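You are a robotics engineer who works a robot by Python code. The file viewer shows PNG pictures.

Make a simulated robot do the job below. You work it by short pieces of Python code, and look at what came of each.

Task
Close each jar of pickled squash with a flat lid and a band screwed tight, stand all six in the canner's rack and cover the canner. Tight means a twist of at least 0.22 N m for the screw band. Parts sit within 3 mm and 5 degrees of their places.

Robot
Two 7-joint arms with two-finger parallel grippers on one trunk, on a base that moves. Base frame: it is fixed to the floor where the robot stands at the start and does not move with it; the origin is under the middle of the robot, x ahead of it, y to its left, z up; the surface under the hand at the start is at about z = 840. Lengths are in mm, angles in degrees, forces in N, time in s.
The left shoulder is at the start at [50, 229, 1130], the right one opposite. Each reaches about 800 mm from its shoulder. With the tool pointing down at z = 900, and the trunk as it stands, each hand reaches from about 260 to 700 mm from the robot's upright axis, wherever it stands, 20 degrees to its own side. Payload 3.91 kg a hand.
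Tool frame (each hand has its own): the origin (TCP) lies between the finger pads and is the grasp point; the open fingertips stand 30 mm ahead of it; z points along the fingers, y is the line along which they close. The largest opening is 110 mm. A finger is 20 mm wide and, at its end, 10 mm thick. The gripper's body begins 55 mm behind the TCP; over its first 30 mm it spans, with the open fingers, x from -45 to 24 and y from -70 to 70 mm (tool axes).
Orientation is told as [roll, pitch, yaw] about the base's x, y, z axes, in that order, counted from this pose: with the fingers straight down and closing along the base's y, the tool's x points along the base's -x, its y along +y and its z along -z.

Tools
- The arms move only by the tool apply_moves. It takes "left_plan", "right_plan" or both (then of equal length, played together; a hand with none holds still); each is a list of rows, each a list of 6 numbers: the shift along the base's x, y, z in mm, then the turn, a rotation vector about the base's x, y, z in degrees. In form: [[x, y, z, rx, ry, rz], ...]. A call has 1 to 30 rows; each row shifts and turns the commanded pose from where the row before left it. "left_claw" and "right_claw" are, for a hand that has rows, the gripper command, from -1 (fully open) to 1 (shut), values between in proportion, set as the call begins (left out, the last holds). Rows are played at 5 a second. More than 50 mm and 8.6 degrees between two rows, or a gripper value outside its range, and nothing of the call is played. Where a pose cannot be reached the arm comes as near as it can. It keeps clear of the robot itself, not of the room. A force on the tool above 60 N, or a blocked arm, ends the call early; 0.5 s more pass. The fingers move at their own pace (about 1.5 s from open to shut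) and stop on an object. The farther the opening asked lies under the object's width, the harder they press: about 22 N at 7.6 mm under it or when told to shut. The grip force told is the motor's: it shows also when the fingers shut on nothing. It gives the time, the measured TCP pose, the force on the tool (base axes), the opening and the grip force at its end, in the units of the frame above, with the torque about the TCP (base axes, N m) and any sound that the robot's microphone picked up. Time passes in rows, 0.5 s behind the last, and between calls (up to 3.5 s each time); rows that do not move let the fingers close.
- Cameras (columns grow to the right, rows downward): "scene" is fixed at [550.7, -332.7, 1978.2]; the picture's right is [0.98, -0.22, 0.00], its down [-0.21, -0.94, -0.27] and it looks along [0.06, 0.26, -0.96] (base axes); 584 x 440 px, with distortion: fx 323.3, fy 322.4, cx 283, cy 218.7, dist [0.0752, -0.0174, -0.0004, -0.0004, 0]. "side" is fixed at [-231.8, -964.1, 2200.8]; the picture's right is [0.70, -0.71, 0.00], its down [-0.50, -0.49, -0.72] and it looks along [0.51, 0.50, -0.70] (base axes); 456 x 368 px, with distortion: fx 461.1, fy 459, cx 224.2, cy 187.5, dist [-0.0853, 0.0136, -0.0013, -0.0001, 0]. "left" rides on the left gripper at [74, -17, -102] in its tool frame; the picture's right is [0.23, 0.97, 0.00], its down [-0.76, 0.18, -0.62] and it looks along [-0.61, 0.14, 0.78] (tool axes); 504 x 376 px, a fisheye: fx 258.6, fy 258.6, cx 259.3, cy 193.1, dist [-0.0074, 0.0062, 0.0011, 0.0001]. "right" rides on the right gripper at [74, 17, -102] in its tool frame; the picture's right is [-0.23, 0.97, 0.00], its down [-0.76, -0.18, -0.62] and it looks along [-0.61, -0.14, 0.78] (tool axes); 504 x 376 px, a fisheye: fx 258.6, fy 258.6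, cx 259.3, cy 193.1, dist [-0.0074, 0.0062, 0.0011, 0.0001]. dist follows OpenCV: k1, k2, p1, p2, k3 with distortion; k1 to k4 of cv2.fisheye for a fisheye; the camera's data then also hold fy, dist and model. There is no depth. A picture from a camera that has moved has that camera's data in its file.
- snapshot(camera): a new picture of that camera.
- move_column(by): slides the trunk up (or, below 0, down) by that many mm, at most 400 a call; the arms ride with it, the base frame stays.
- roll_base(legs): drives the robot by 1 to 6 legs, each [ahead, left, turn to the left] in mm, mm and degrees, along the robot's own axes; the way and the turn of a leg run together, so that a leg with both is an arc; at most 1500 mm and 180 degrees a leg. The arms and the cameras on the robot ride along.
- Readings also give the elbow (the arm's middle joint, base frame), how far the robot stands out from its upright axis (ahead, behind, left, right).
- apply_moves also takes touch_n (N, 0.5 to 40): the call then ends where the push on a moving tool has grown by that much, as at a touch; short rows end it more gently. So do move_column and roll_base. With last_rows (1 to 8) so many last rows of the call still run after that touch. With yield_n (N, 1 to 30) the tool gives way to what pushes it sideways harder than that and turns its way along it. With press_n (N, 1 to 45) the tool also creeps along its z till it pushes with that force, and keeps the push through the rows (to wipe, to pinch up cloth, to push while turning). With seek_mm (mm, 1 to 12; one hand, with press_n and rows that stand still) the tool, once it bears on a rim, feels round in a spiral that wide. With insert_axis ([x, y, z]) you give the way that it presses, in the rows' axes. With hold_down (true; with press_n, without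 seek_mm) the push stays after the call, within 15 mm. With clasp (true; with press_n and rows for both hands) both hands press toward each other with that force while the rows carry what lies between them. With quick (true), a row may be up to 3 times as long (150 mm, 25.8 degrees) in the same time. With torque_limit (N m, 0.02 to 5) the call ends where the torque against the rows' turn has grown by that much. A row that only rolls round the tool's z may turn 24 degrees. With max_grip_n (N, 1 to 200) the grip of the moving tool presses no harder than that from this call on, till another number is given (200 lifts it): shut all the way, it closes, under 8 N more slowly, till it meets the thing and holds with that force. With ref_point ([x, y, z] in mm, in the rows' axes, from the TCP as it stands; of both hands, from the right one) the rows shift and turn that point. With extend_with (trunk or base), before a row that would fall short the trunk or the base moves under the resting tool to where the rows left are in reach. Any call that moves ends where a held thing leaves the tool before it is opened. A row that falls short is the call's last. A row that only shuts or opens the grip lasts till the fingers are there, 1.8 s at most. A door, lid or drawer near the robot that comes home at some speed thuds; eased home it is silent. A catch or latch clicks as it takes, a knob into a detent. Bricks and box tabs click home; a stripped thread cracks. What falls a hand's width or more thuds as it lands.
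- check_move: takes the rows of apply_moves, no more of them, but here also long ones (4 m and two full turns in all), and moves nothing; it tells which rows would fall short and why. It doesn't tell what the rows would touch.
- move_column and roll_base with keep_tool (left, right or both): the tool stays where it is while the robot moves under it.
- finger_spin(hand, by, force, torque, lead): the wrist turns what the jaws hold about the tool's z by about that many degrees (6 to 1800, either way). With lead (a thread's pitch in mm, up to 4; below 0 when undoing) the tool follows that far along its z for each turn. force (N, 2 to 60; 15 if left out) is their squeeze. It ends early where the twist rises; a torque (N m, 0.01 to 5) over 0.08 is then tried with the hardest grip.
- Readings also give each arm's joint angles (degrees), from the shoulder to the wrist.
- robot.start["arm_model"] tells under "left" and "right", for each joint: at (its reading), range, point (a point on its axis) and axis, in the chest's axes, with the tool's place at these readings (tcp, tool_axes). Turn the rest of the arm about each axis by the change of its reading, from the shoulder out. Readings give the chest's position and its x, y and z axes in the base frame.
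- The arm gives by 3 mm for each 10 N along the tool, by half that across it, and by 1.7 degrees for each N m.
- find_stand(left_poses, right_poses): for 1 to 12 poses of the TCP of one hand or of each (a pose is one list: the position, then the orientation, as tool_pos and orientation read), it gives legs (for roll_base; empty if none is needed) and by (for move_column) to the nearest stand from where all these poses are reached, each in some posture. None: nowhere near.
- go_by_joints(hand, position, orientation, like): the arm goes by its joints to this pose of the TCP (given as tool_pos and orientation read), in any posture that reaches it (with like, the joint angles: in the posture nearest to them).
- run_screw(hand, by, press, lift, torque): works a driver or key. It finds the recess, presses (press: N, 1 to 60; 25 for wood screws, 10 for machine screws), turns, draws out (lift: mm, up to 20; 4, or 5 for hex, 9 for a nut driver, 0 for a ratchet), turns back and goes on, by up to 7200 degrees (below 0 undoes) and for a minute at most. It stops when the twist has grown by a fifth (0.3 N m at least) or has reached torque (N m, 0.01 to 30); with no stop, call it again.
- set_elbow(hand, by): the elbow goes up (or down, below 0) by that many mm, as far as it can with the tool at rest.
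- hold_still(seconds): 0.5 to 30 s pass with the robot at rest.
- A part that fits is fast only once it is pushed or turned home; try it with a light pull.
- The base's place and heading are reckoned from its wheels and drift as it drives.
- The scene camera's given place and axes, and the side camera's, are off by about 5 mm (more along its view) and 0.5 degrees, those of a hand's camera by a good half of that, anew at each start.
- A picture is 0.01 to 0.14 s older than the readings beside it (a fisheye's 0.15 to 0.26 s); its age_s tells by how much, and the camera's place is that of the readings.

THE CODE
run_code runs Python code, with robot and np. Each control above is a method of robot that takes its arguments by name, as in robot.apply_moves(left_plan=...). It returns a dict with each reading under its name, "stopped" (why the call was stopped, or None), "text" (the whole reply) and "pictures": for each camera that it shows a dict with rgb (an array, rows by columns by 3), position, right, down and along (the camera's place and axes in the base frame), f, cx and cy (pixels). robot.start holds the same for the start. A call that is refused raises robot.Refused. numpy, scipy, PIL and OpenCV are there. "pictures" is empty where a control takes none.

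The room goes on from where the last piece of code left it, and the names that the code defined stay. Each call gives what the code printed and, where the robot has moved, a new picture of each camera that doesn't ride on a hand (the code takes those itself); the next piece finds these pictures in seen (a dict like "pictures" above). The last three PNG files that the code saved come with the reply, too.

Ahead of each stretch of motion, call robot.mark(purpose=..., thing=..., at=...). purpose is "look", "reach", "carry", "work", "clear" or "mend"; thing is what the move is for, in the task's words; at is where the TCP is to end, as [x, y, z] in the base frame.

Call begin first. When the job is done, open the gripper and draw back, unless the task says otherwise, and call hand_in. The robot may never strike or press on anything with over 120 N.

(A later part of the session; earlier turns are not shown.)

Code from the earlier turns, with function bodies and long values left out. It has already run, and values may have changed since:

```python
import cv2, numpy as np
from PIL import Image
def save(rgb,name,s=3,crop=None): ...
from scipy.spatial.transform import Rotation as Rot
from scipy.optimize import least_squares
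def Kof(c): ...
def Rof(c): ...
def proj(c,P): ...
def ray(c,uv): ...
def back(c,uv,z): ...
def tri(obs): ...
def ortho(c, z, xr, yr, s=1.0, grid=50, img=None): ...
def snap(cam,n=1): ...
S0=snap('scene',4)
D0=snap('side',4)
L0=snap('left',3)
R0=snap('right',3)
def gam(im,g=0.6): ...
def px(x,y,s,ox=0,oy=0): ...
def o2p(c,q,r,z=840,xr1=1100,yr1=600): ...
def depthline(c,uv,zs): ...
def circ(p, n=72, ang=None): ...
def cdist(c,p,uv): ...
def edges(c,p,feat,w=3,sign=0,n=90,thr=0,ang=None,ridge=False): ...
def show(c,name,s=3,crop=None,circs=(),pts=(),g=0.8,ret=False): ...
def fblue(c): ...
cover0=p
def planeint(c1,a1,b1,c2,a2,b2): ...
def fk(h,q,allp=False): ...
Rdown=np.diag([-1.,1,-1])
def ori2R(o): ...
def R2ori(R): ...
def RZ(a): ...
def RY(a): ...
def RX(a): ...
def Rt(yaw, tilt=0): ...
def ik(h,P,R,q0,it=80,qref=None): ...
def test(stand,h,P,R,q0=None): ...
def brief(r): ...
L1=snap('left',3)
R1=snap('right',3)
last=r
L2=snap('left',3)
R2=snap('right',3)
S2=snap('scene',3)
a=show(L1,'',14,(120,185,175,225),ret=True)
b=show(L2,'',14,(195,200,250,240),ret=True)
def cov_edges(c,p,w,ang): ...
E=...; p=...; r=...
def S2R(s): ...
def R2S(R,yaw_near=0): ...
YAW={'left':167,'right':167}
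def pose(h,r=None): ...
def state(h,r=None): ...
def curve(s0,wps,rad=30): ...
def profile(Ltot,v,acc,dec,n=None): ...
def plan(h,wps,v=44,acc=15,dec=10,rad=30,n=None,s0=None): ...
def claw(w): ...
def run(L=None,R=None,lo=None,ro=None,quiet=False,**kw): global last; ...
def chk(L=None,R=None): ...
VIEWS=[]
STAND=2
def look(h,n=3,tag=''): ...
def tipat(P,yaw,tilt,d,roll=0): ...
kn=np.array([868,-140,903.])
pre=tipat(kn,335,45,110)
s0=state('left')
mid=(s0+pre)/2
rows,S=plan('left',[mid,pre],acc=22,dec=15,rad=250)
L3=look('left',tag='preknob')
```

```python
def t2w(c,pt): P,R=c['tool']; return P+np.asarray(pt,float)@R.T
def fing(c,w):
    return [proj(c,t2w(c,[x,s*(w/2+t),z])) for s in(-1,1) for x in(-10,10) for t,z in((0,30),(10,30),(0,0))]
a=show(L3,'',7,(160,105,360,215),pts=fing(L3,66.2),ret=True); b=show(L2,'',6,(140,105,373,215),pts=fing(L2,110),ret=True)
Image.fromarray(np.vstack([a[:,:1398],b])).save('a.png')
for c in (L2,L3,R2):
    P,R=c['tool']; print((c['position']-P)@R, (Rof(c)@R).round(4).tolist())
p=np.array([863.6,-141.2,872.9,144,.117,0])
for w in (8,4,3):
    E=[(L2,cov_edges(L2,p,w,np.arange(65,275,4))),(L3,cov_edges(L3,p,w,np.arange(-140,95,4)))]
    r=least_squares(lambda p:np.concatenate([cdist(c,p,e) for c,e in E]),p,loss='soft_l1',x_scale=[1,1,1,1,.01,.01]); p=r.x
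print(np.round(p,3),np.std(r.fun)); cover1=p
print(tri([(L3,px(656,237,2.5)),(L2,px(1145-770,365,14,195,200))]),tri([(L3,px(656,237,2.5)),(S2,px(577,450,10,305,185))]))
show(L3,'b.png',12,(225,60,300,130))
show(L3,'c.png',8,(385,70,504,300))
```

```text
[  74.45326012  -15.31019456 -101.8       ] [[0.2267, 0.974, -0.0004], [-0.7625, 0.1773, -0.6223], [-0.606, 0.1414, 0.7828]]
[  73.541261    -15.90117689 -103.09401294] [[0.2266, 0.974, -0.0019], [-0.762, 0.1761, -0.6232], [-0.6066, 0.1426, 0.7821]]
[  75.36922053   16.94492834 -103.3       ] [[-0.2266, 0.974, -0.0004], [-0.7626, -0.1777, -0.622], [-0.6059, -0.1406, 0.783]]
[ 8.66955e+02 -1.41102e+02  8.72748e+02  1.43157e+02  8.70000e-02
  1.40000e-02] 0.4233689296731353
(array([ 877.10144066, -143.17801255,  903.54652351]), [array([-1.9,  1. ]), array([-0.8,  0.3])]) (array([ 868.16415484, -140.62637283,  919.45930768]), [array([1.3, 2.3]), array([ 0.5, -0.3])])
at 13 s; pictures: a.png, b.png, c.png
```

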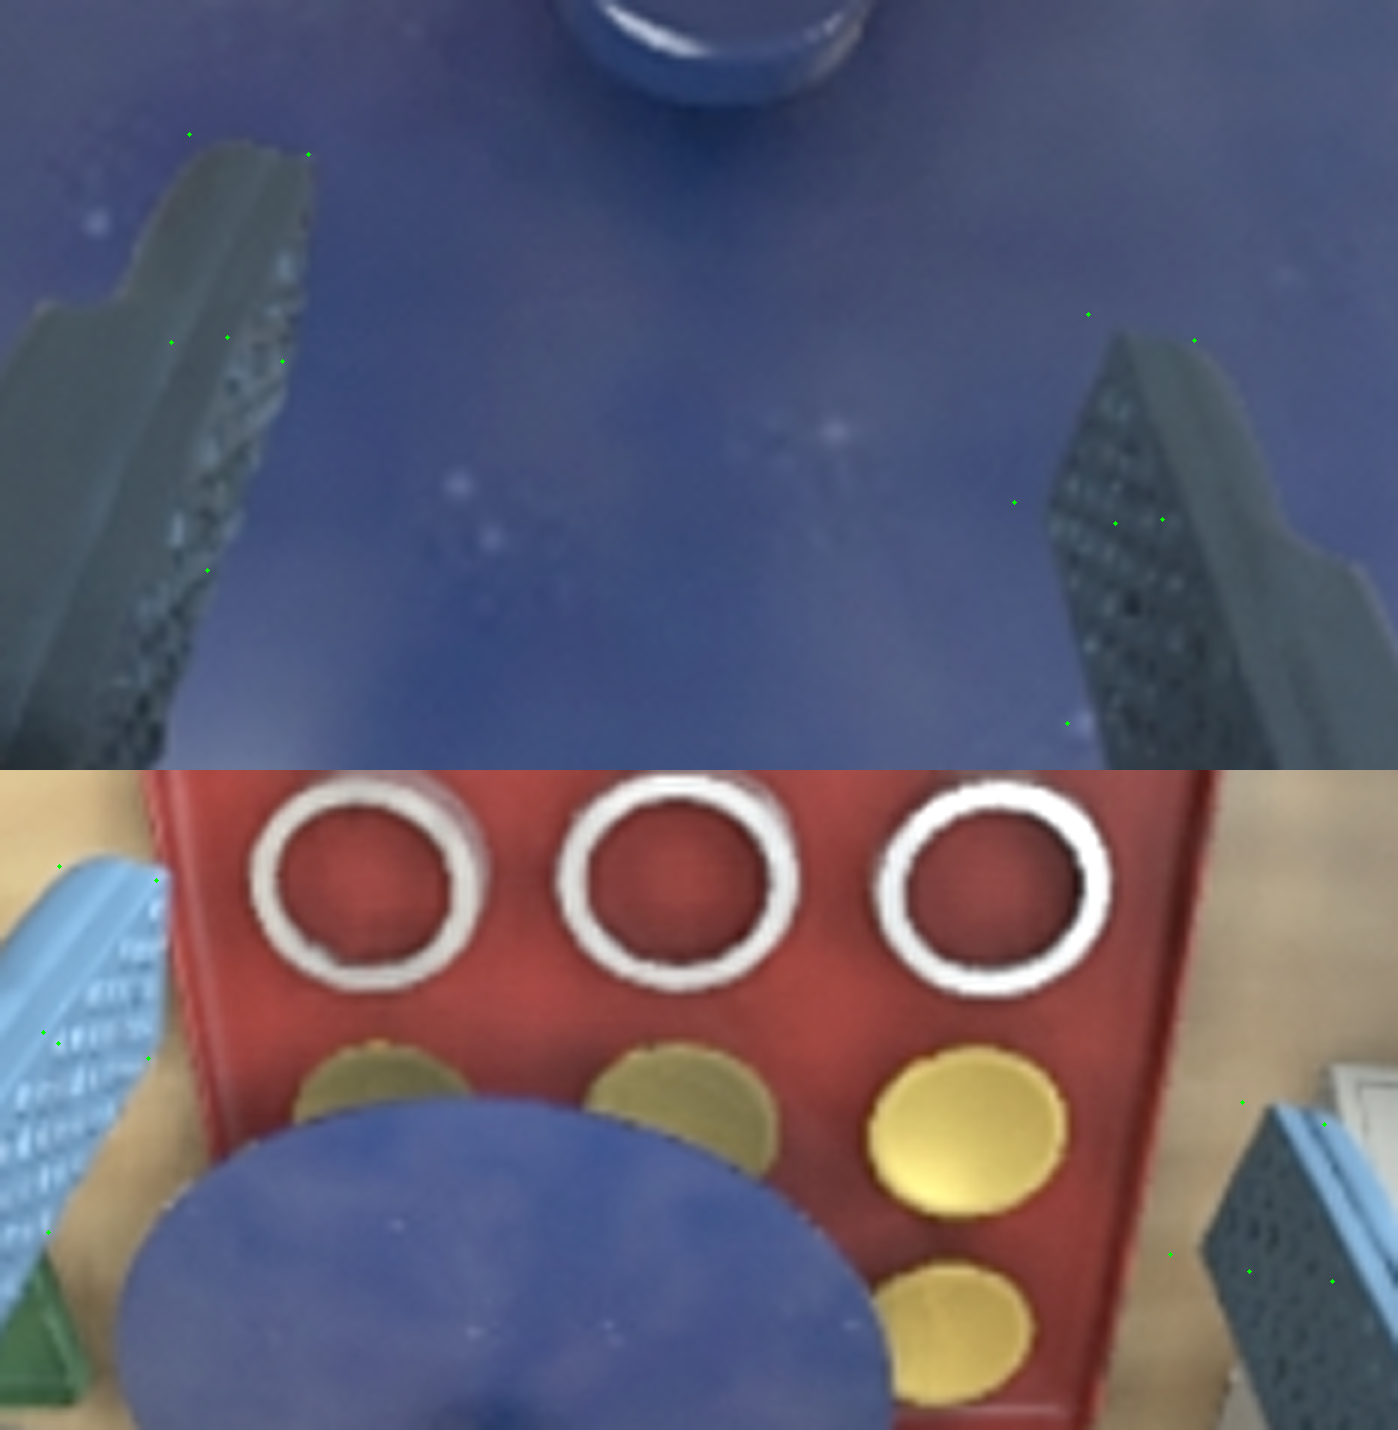

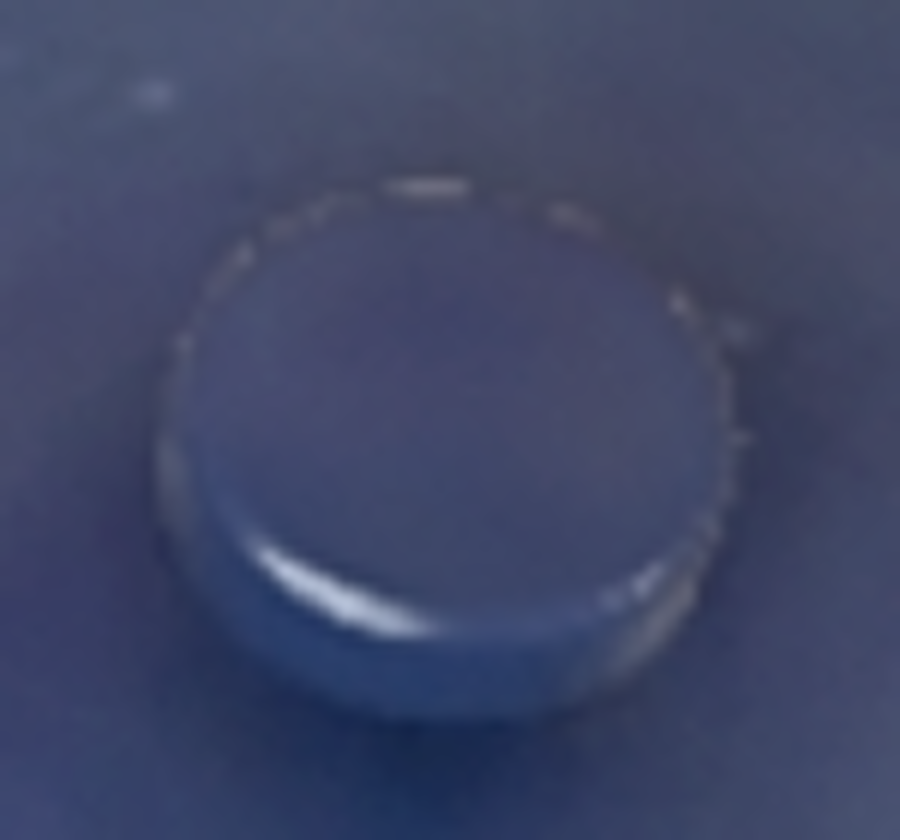

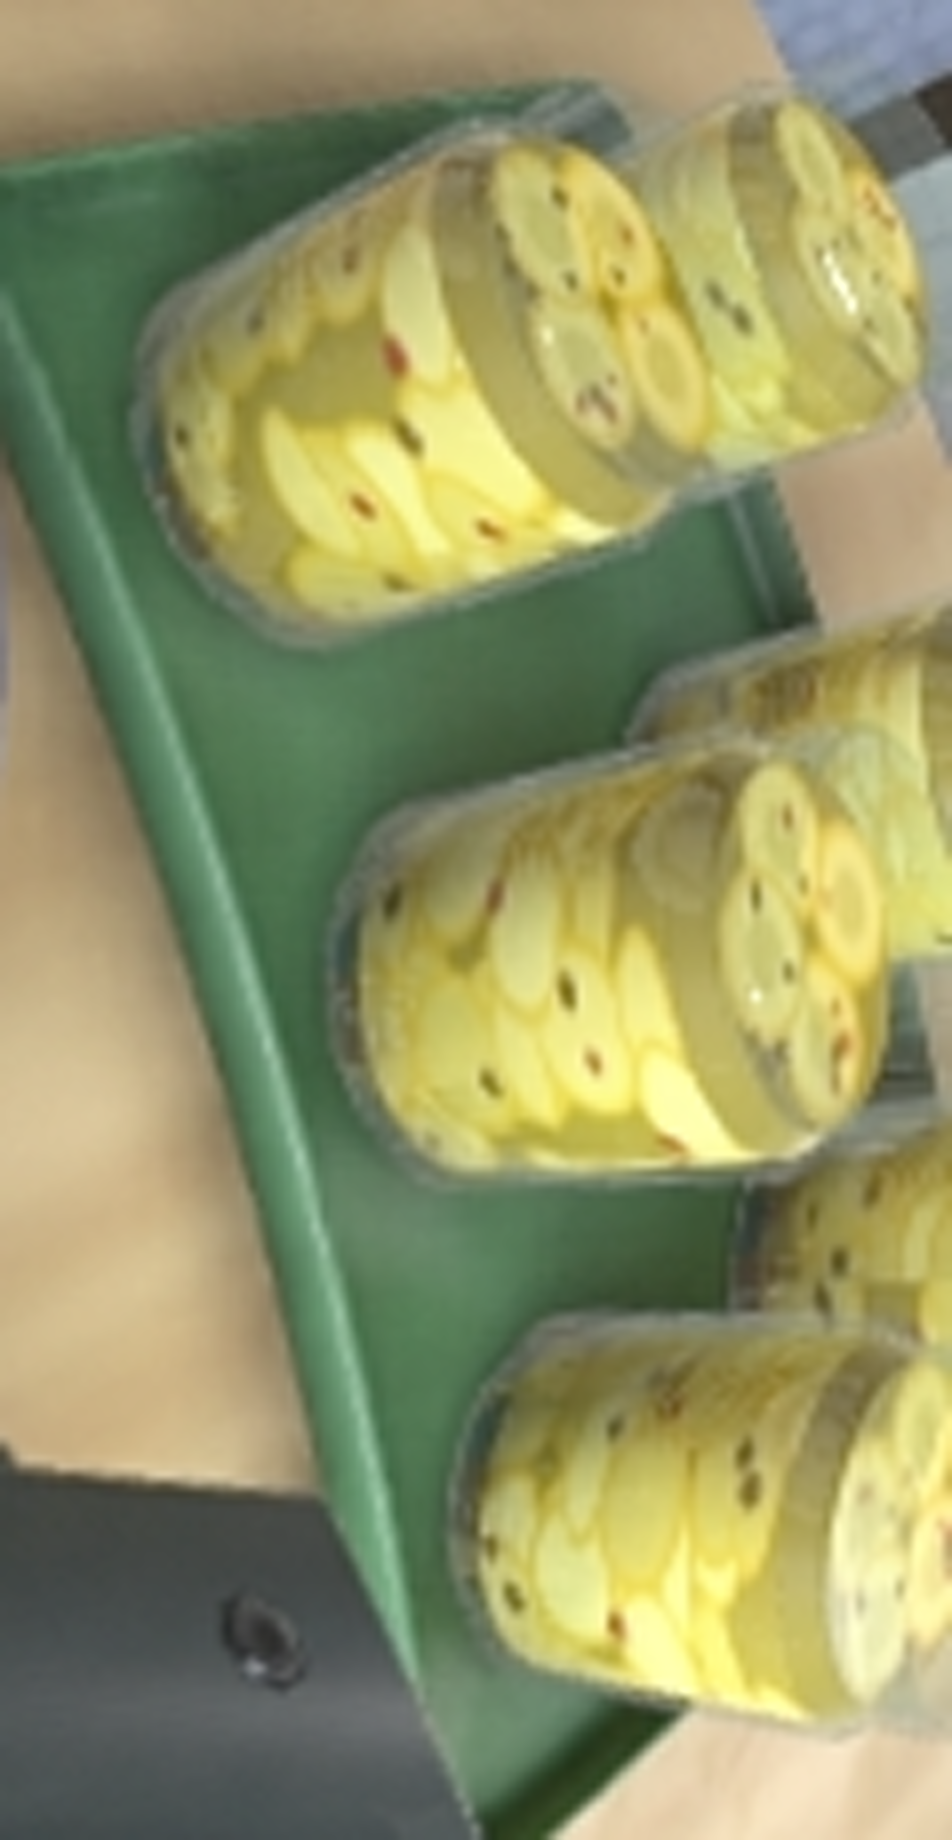

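```python
for i in range(2):
    r=robot.snapshot(camera='right'); c=r['pictures']['right']; print(c['position'],c['along'],[k for k in r.keys()], r.get('right_tool_pos'))
print(R2['position'],R2['along'],R2['tool'][0],last['right_tool_pos'],last['right_orientation'])
print([ (c['position'][2]) for c in (R0,R1,R2)],[ (c['position'][2]) for c in (L0,L1,L2)])
nn=np.array([cover1[4],cover1[5],1]); nn/=np.linalg.norm(nn)
top=[px(*q,12,225,60) for q in [(430,185),(310,212),(205,300),(170,410),(570,212),(680,300),(732,410)]]
bot=[px(*q,12,225,60) for q in [(450,725),(300,682),(600,690),(200,585)]]
r=least_squares(lambda x:cdist(L3,[*(cover1[:3]+nn*x[0]+[x[2]*.42,x[2]*.9,0]),x[1],cover1[4],cover1[5]],np.array(top)),[35,18,0]); print(r.x,r.fun.round(1))
hk,rk,dy=r.x
r=least_squares(lambda x:cdist(L3,[*(cover1[:3]+nn*x[0]+[dy*.42,dy*.9,0]),rk,cover1[4],cover1[5]],np.array(bot)),[25]); print(r.x,r.fun.round(1))
hb=r.x[0]
cs=[[*(cover1[:3]+nn*h),rr,cover1[4],cover1[5]] for h,rr in((hk,rk),(hb,rk),(hb-13,8),(0,8))]
show(L2,'a.png',18,(195,200,250,240),cs)
```

```text
[ 363.4 -349.9 1286.7] [ 0.5604 -0.2725 -0.7821] ['stopped', 'text', 'taken', 'pictures'] None
[ 363.4 -349.9 1286.7] [ 0.5604 -0.2725 -0.7821] ['stopped', 'text', 'taken', 'pictures'] None
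[ 362.2 -349.4 1286.5] [ 0.5602 -0.2704 -0.783 ] [ 432.  -382.5 1183.2] [429.9, -382.2, 1183.2] [0.0, 0.0, -12.8]
[np.float64(1246.0), np.float64(1286.7), np.float64(1286.5)] [np.float64(1242.1), np.float64(1281.8), np.float64(1282.7)]
[47.23029876 19.0590727  -0.3286744 ] [ 0.1 -0.2 -0.2  0.2  0.3 -0.1 -0.1]
[37.11658776] [ 0.1 -0.1  0.2 -0.3]
at 13 s; pictures: a.png
```

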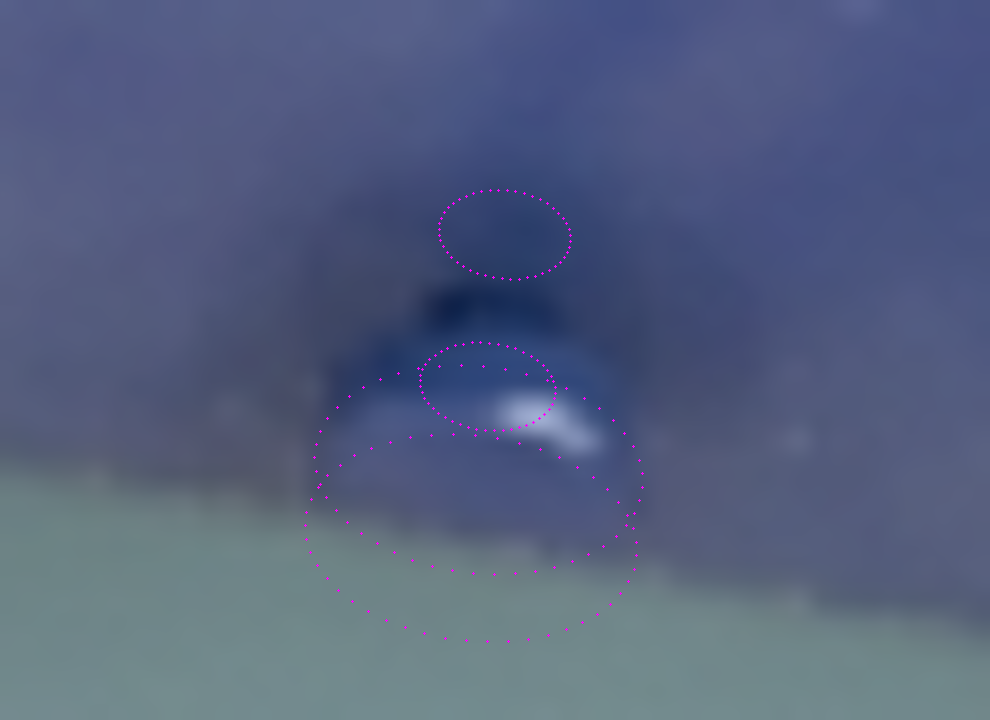

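```python
MOUNT={'left':np.array([74,-16.6,-102.4]),'right':np.array([74,16.6,-102.4])}
CMD={}
def meas(h): P,R=pose(h); return np.r_[P,R2S(R,YAW[h])]
def resetcmd(h): CMD[h]=meas(h)
def state(h): return CMD[h].copy()
def applyrows(s,rows):
    P=s[:3].copy(); R=S2R(s); y=s[3]
    for x in rows:
        P+=x[:3]; R=Rot.from_rotvec(np.radians(x[3:])).as_matrix()@R; a=R2S(R,y); y=a[0]
    return np.r_[P,a]
def run(L=None,R=None,lo=None,ro=None,quiet=False,gain=0.25,**kw):
    global last
    a={}; n=max(len(L or []),len(R or []))
    if L is not None: a['left_plan']=list(L)+[[0]*6]*(n-len(L))
    if R is not None: a['right_plan']=list(R)+[[0]*6]*(n-len(R))
    if lo is not None: a['left_claw']=claw(lo)
    if ro is not None: a['right_claw']=claw(ro)
    r=robot.apply_moves(**a,**kw); last=r
    for h,rows in(('left',L),('right',R)):
        if rows is not None:
            pred=applyrows(CMD[h],rows)
            YAW[h]=pred[3] if not r['stopped'] else (pred[3]+CMD[h][3])/2
            m=meas(h); YAW[h]=m[3]; d=m-pred
            if r['stopped'] or 'press_n' in kw or 'yield_n' in kw: CMD[h]=m
            else: CMD[h]=pred+(gain if np.abs(d[:3]).max()<4 else 0)*d
            if not quiet: print(f"t={r['time']} {h} s={m.round(1).tolist()} dev={d.round(1).tolist()} F={r[h+'_contact_force']} T={r[h+'_torque']} open={r[h+'_opening']} g={r[h+'_grasp_force']} q={r[h+'_joint angles']} el={r[h+'_elbow']}")
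    extra=[l for l in r['text'].split('\n') if not l.startswith(('time','left_','right_','trunk','robot x','stands','chest','stops so far'))]
    if extra or r['stopped']: print('  >>',r['stopped'],extra)
    return r
CMD['left']=(meas('left')+pre)/2; resetcmd('right')
nn=np.array([.095,.008,1]); nn/=np.linalg.norm(nn)
Ral=Rot.from_rotvec(np.cross([0,0,1],nn)).as_matrix()
Rg=Ral@Rt(335,50); kn=np.array([870,-140.5,912.5])
g=np.r_[kn-18*Rg[:,2],R2S(Rg,335)]; print(g)
rows,S=plan('left',[g],v=30,acc=12,dec=6); chk(rows)
robot.mark(purpose='reach',thing="canner's cover",at=g[:3].tolist())
run(L=rows)
L4=look('left',tag='knob'); show(L4,'a.png',2.5,pts=[proj(L4,t2w(L4,[0,0,18]))])
```

```text
[ 858.64931634 -134.57607811  925.15184295  337.83512541   45.21427127
   -3.83483129]
6 rows: every row is in reach
t=14.7 left s=[858.1, -134.2, 925.6, 337.1, 45.0, -3.6] dev=[-0.6, 0.4, 0.4, -0.7, -0.2, 0.2] F=[0.4, -0.9, -0.1] T=[-0.02, 0.04, 0.04] open=66.2 g=0.1 q=[83.6, 6.5, -104.5, 36.8, -100.9, 33.2, 30.6] el=[511.7, 111.2, 1131.4]
  >> None ["left joints allow a turn about the tool's z of: [200.0, -140.0]"]
at 15 s; pictures: scene, side, a.png
```

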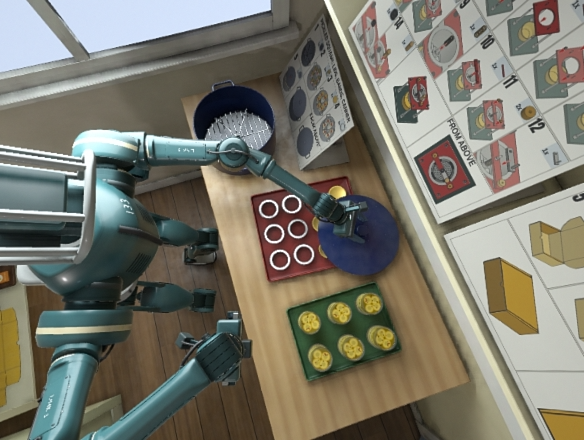

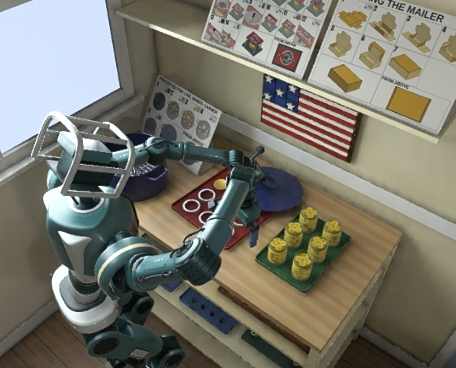

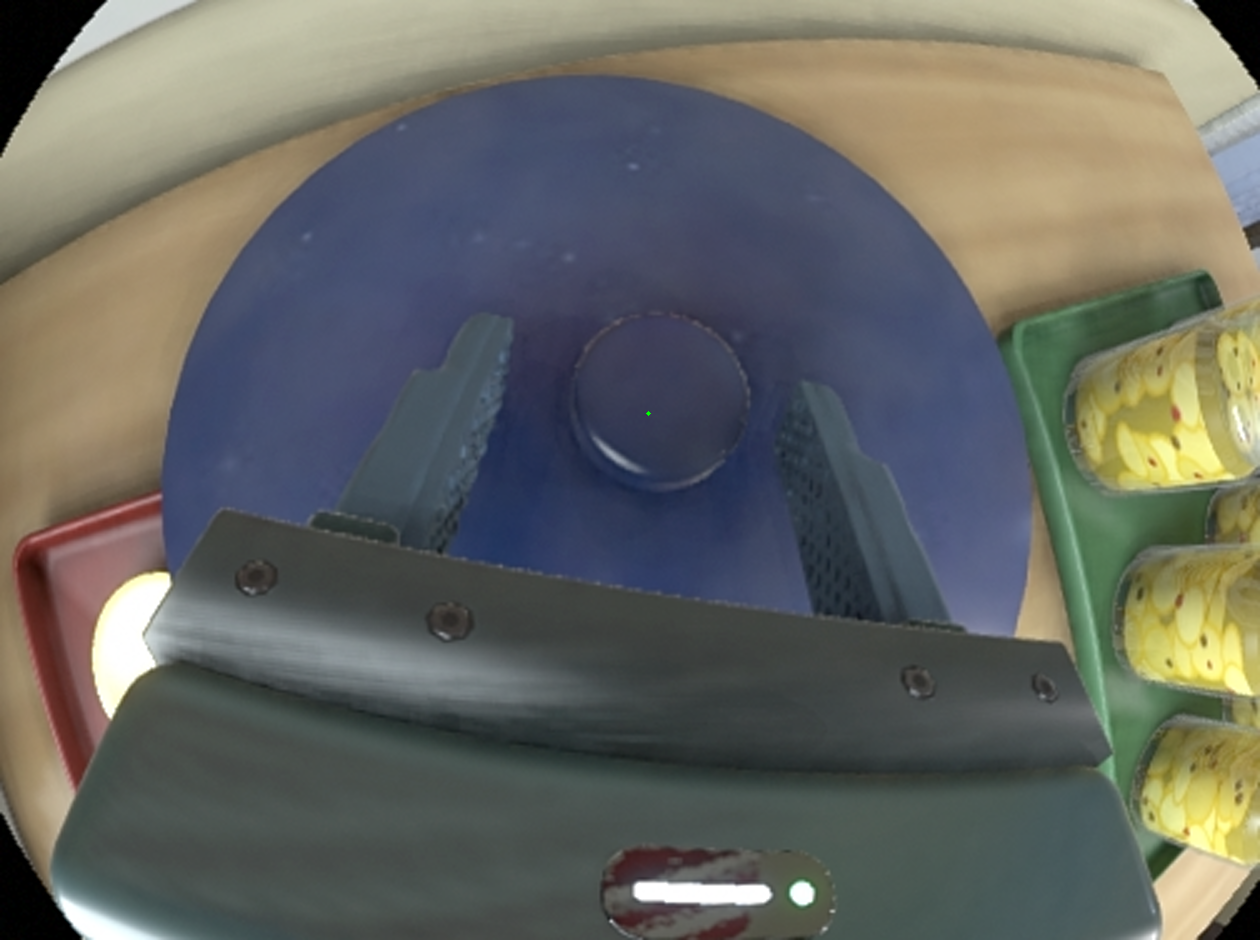

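```python
top4=[px(*q,2.5) for q in [(657,312),(605,327),(577,370),(710,328),(740,362),(750,405),(730,457)]]
r=least_squares(lambda x:np.r_[cdist(L3,[*x,.095,.008],np.array(top)),cdist(L4,[*x,.095,.008],np.array(top4))],[870,-140,918,19]); print(r.x,r.fun.round(1))
kc=r.x[:3]-nn*5; P,R=L4['tool']; print((kc-P)@R)
p=cover1.copy()
for w in (8,4,3):
    E=[(L2,cov_edges(L2,p,w,np.arange(65,275,4))),(L3,cov_edges(L3,p,w,np.arange(-140,95,4))),(L4,cov_edges(L4,p,w,np.arange(-140,70,4)))]
    r=least_squares(lambda p:np.concatenate([cdist(c,p,e) for c,e in E]),p,loss='soft_l1',x_scale=[1,1,1,1,.01,.01]); p=r.x
print(np.round(p,3),np.std(r.fun)); cover1=p
```

```text
[ 871.41023118 -142.13039384  918.21365092   19.51117794] [-0.   0.1  0.3  0.8 -0.2 -1.1 -1.2  0.2 -0.2 -1.3  0.9  0.9  0.6  0.1]
[ 1.81247255  1.13038336 19.40677054]
[ 8.65130e+02 -1.40684e+02  8.74476e+02  1.42190e+02  8.50000e-02
  1.60000e-02] 0.780585491863649
at 15 s; pictures: none, as the robot has not moved
```

```python
R=S2R(state('left')); d=R@np.array([1.2,1.5,1.5])
run(L=[[*d,0,0,0]]+[[0]*6]*5,lo=0)
robot.mark(purpose='carry',thing="canner's cover",at=[845,-128,975])
s=state('left')
w1=s.copy(); w1[2]+=22
w2=np.array([845,-128,975,335,49.5,0])
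rows,S=plan('left',[w1,w2],v=18,acc=5,dec=8,rad=10)
run(L=rows+[[0]*6]*2)
L5=look('left',tag='lifted'); show(L5,'a.png',2.5)
```

```text
t=16.0 left s=[859.8, -136.0, 925.5, 337.5, 44.9, -3.6] dev=[0.2, 0.7, 0.4, -0.2, -0.3, 0.2] F=[-0.1, 0.9, 0.8] T=[-0.02, -0.01, 0.03] open=39.2 g=22.0 q=[83.4, 5.6, -104.4, 35.4, -100.7, 33.3, 30.4] el=[512.8, 106.1, 1128.8]
  >> None ["left joints allow a turn about the tool's z of: [200.0, -140.0]"]
t=17.7 left s=[846.2, -128.9, 973.8, 335.3, 49.6, -0.2] dev=[1.2, -0.9, -1.2, 0.3, 0.1, -0.2] F=[0.0, -0.2, -3.4] T=[0.0, 0.04, 0.05] open=39.2 g=21.7 q=[92.0, 13.2, -111.2, 54.6, -113.9, 34.0, 51.1] el=[519.7, 148.9, 1173.0]
  >> None ["left joints allow a turn about the tool's z of: [230.0, -160.0]"]
at 18 s; pictures: scene, side, a.png
```

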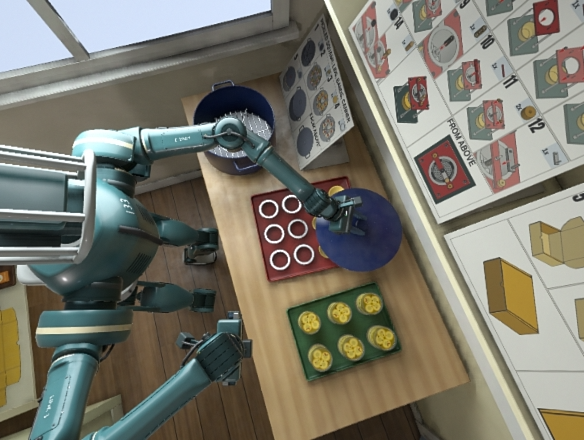

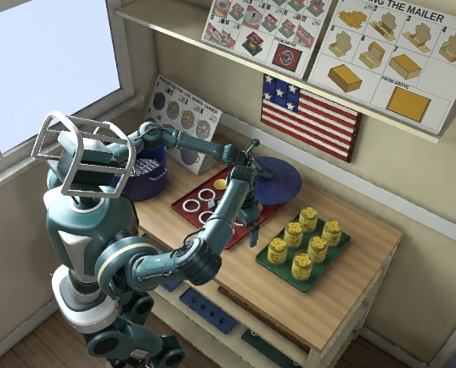

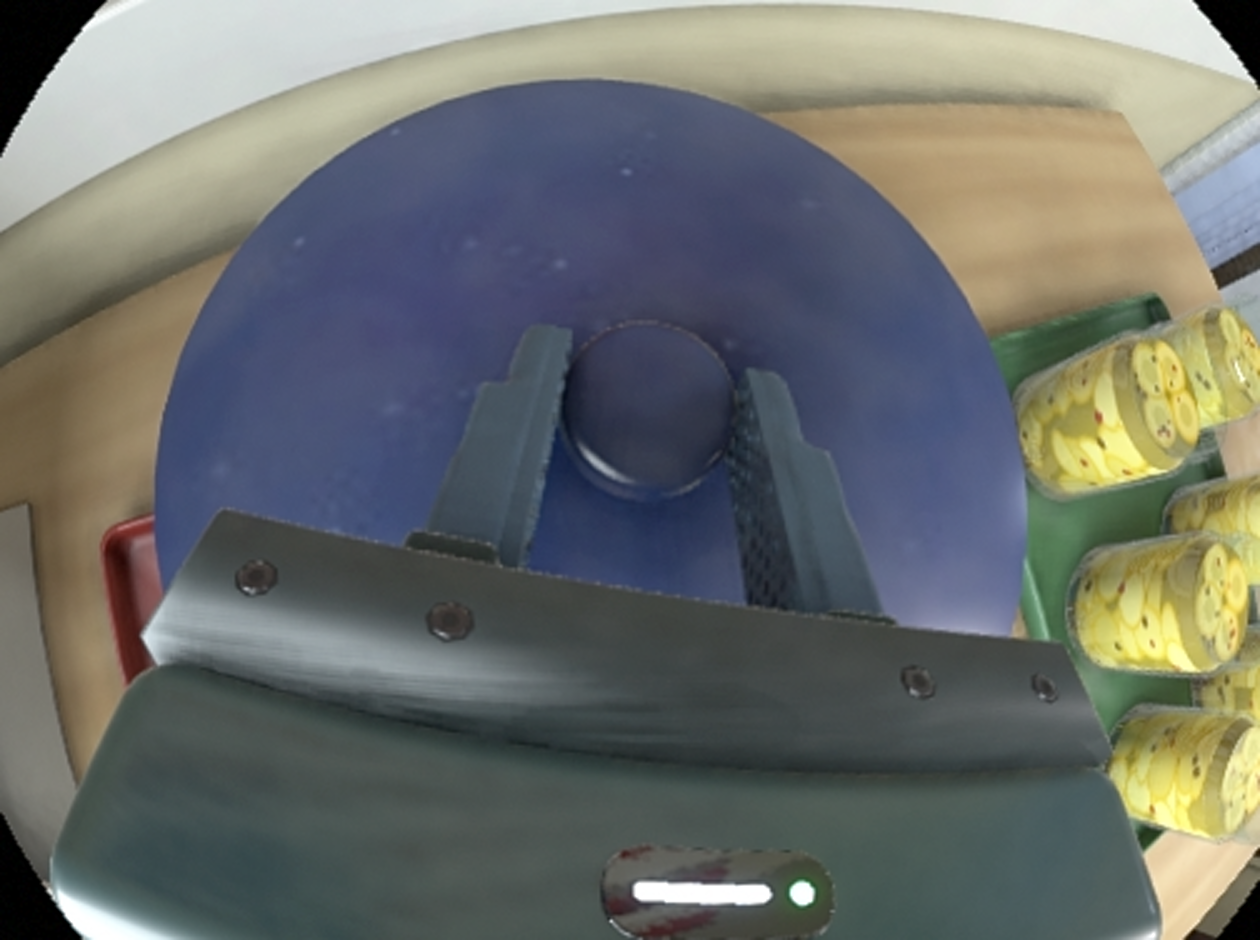

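```python
robot.mark(purpose='carry',thing="canner's cover",at=[625,125,1120])
sR=state('right'); endR=np.array([520,-517,1050,-25,30,0]); midR=(sR+endR)/2; midR[4]=6
rowsR,_=plan('right',[midR,endR],acc=22,dec=15,rad=250)
rowsL,_=plan('left',[[690,-50,1075,335,49.5],[625,125,1120,335,49.5]],v=24,acc=6,dec=5,rad=100)
print(len(rowsL),len(rowsR)); chk(rowsL,rowsR)
run(L=rowsL,R=rowsR,ro=80)
R3=look('right',tag='beforeturn'); L6=look('left',tag='held')
show(R3,'a.png',2.5)
S3=snap('scene',4); show(S3,'b.png',6,(240,175,410,390))
```

```text
20 27
27 rows: every row is in reach
t=23.6 left s=[624.8, 125.5, 1118.1, 335.3, 49.6, -0.2] dev=[-0.2, 0.5, -1.9, 0.3, 0.1, -0.2] F=[0.6, -0.6, -4.6] T=[0.01, 0.03, -0.05] open=39.2 g=21.4 q=[122.9, 79.1, -109.5, 130.0, -110.8, 58.2, 46.5] el=[339.2, 444.0, 1206.4]
t=23.6 right s=[522.2, -517.5, 1050.3, -24.9, 30.0, -0.1] dev=[2.2, -0.5, 0.3, 0.1, 0.0, -0.1] F=[-0.3, 0.1, 0.0] T=[0.05, 0.0, -0.01] open=80.3 g=0.1 q=[-25.5, 140.2, 6.7, 109.9, -80.4, 33.3, 56.6] el=[184.7, -499.5, 1378.0]
  >> None ["left joints allow a turn about the tool's z of: [220.0, -120.0]", "right joints allow a turn about the tool's z of: [120.0, -230.0]"]
at 24 s; pictures: scene, side, a.png, b.png
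```

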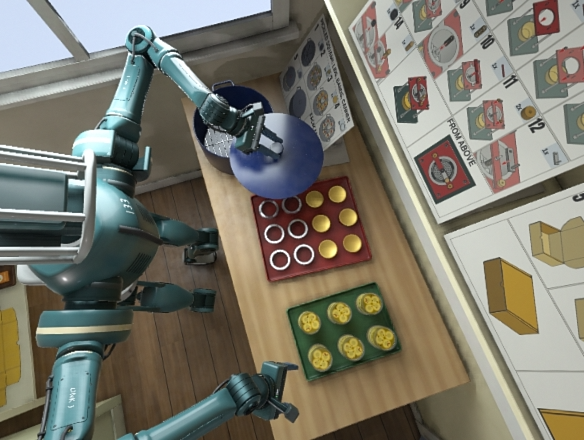

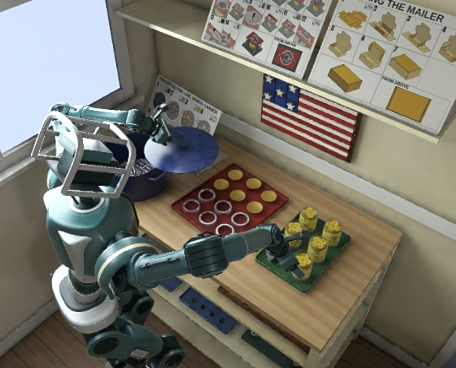

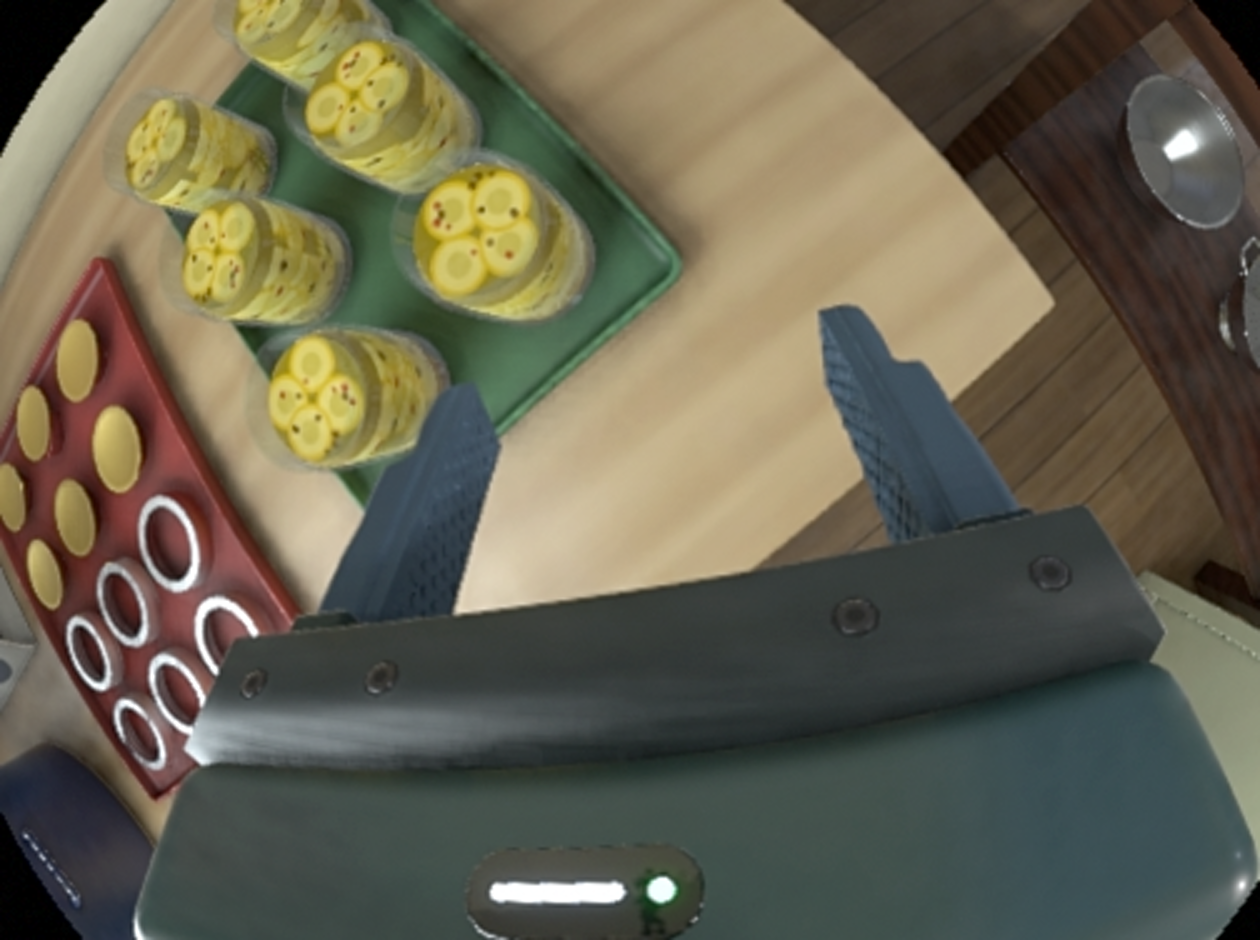

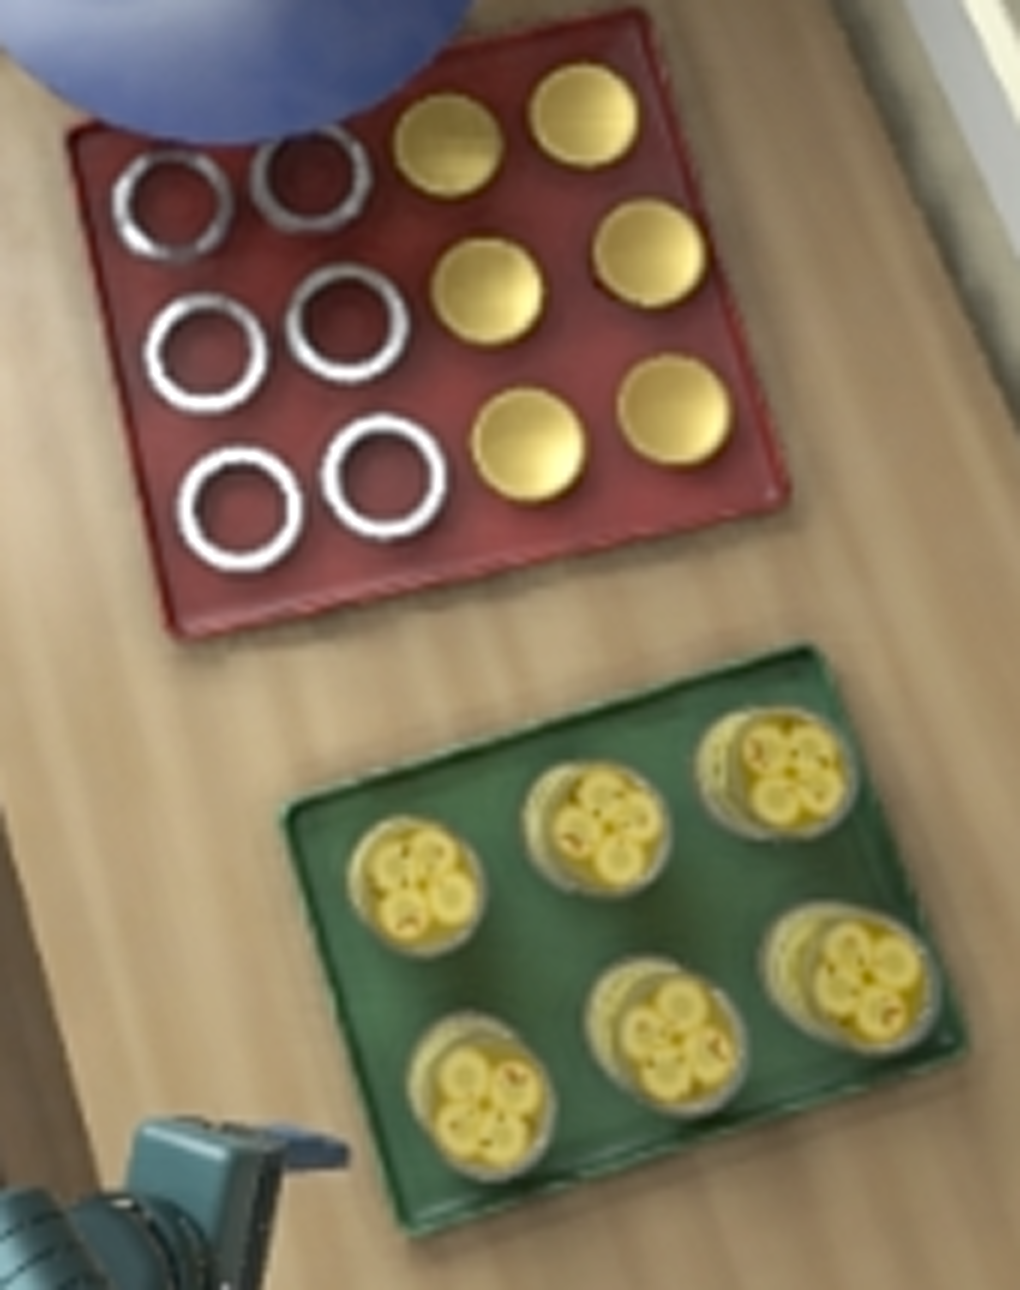

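```python
print(last['stands out'])
for q in [(450,408),(600,368),(800,312)]: print('baseboard foot',back(S0,px(*q,4,0,100),0).round(),)
for q in [(450,378),(600,340),(780,290)]: print('baseboard top',[back(S0,px(*q,4,0,100),z).round()[0] for z in (80,100,120)])
print('sill corner',tri([(S0,px(470,125,4,180,0)),(D0,px(250,160,4,80,60))]))
print('pane corner',tri([(S0,px(363,42,4,180,0)),(D0,px(160,112,4,80,60))]))
print('frame corner',tri([(S0,px(437,92,4,180,0)),(D0,px(213,135,4,80,60))]))
show(S3,'a.png',4,(0,0,330,200),g=.6); show(D0,'b.png',5,(0,0,200,220),g=.6)
```

```text
[538.0, 295.0, 594.0, 496.0]
baseboard foot [[-358.  549.    0.]]
baseboard foot [[-124.  567.    0.]]
baseboard foot [[200. 595.   0.]]
baseboard top [array([-317.,  562.,   80.]), array([-308.,  552.,  100.]), array([-298.,  543.,  120.])]
baseboard top [array([-91., 576.,  80.]), array([-85., 567., 100.]), array([-78., 557., 120.])]
baseboard top [array([190., 601.,  80.]), array([194., 591., 100.]), array([198., 581., 120.])]
sill corner (array([828.95389224, 648.38946942, 959.53501749]), [array([0.7, 1.3]), array([-0.9, -0.6])])
pane corner (array([ 728.28180883,  658.36817218, 1063.76931496]), [array([-0.2, -0.3]), array([0.2, 0.2])])
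frame corner (array([ 794.57275177,  658.09206167, 1001.62601574]), [array([-0.3, -0.5]), array([0.3, 0.2])])
at 24 s; pictures: a.png, b.png
```

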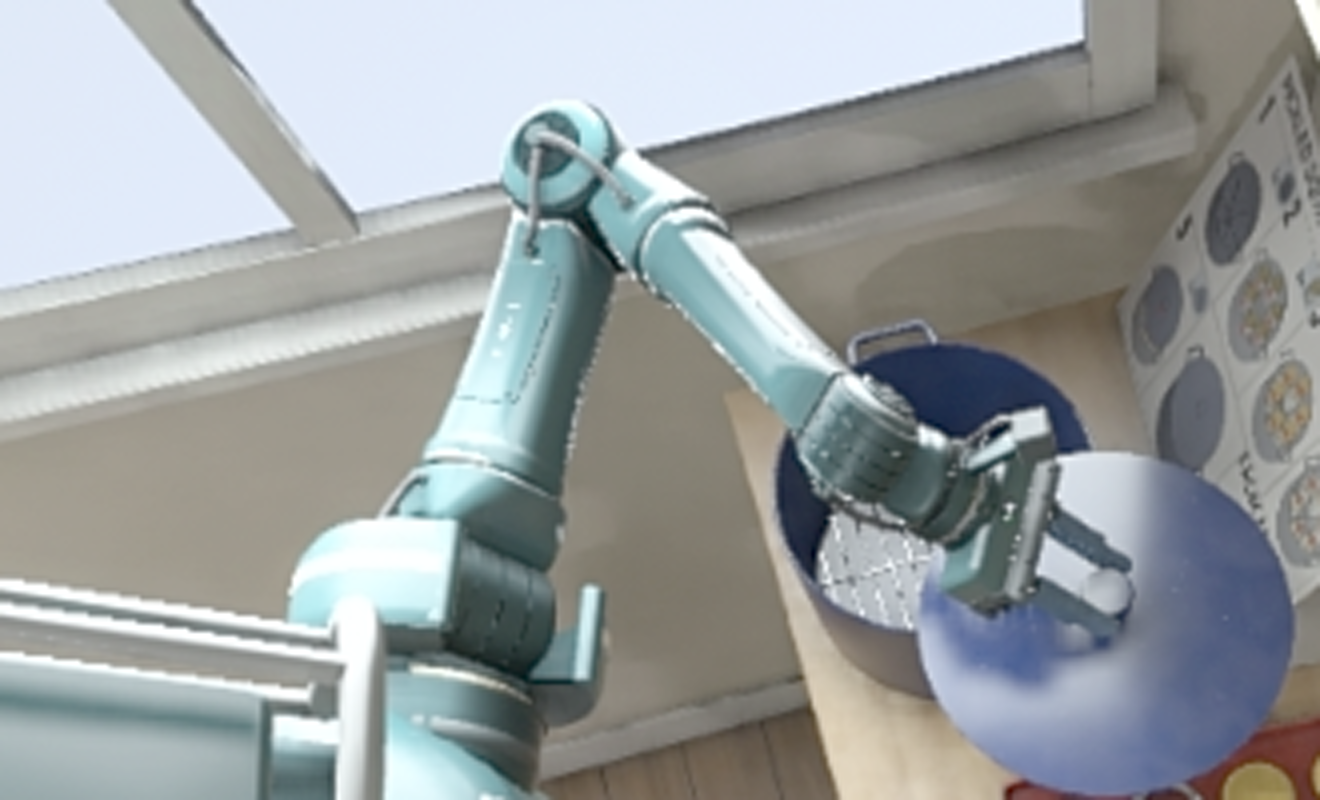

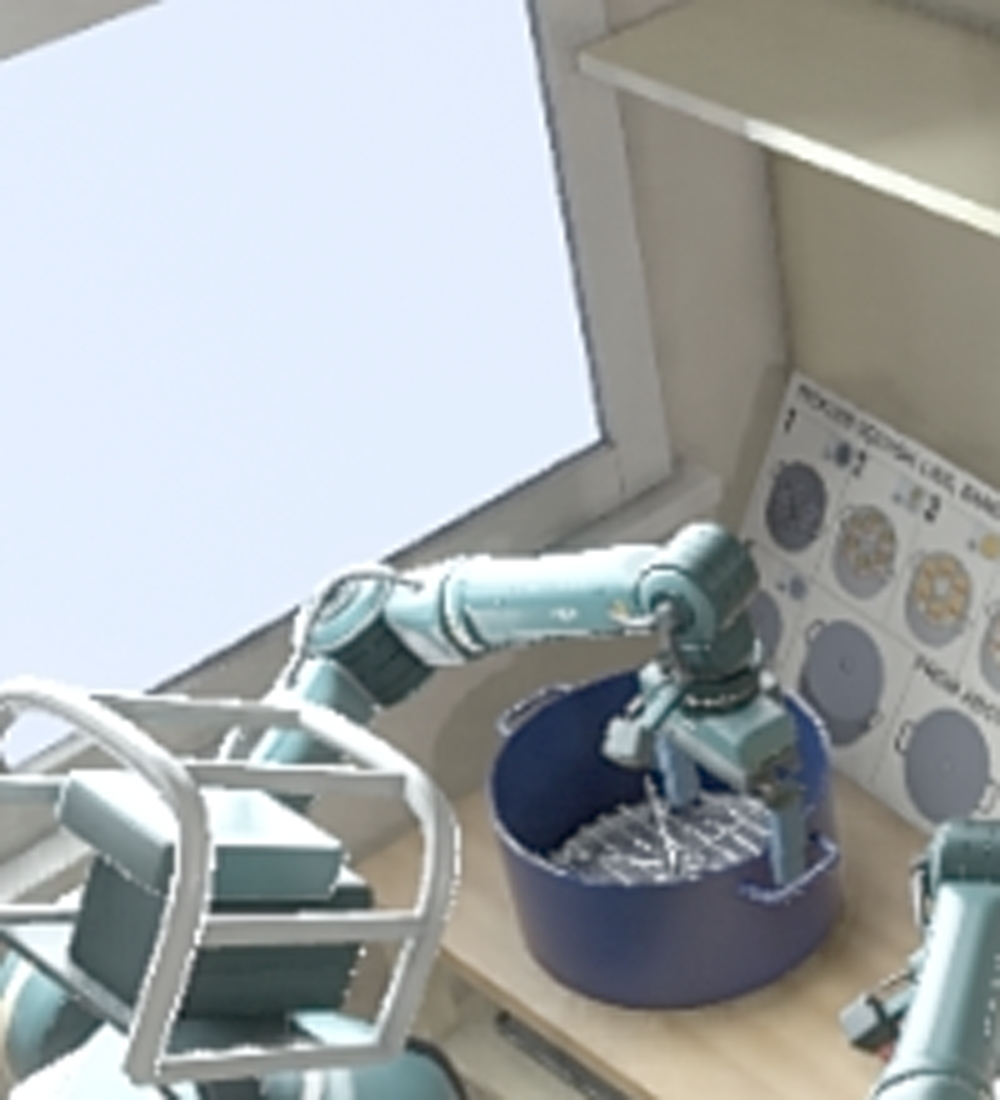

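```python
robot.mark(purpose='reach',thing="flat lid",at=[677,-310,1050])
r=robot.roll_base(legs=[[0,0,24]]); last=r; brief(r)
YAW['left']+=24; YAW['right']+=24; resetcmd('left'); resetcmd('right'); STAND=3
R4=look('right',tag='afterturn'); show(R4,'a.png',2.5)
S4=snap('scene',4); D4=snap('side',4)
print(state('right'))
```

```text
t=25.3 stopped=None
 left: p=[508.1, 320.3, 1118.8] o=[0.1, 49.6, 179.6] F=[-0.2, 0.5, -4.6] T=[0.01, 0.09, -0.01] open=39.2 g=21.5 q=[122.9, 79.0, -109.5, 130.0, -110.8, 58.2, 46.6] el=[119.0, 492.1, 1208.2]
 right: p=[678.2, -307.1, 1050.6] o=[0.2, 29.9, 179.5] F=[0.2, 0.2, 0.4] T=[0.03, 0.0, 0.02] open=80.3 g=0.1 q=[-25.5, 140.2, 6.7, 109.8, -80.3, 33.3, 56.5] el=[366.6, -431.3, 1375.3]
 base=[107.4, -51.4, 11.7] chest=[108.7, -48.5, 1169.8]
[ 6.7820e+02 -3.0710e+02  1.0506e+03 -5.0000e-01  2.9900e+01 -2.0000e-01]
at 25 s; pictures: scene, side, a.png
```

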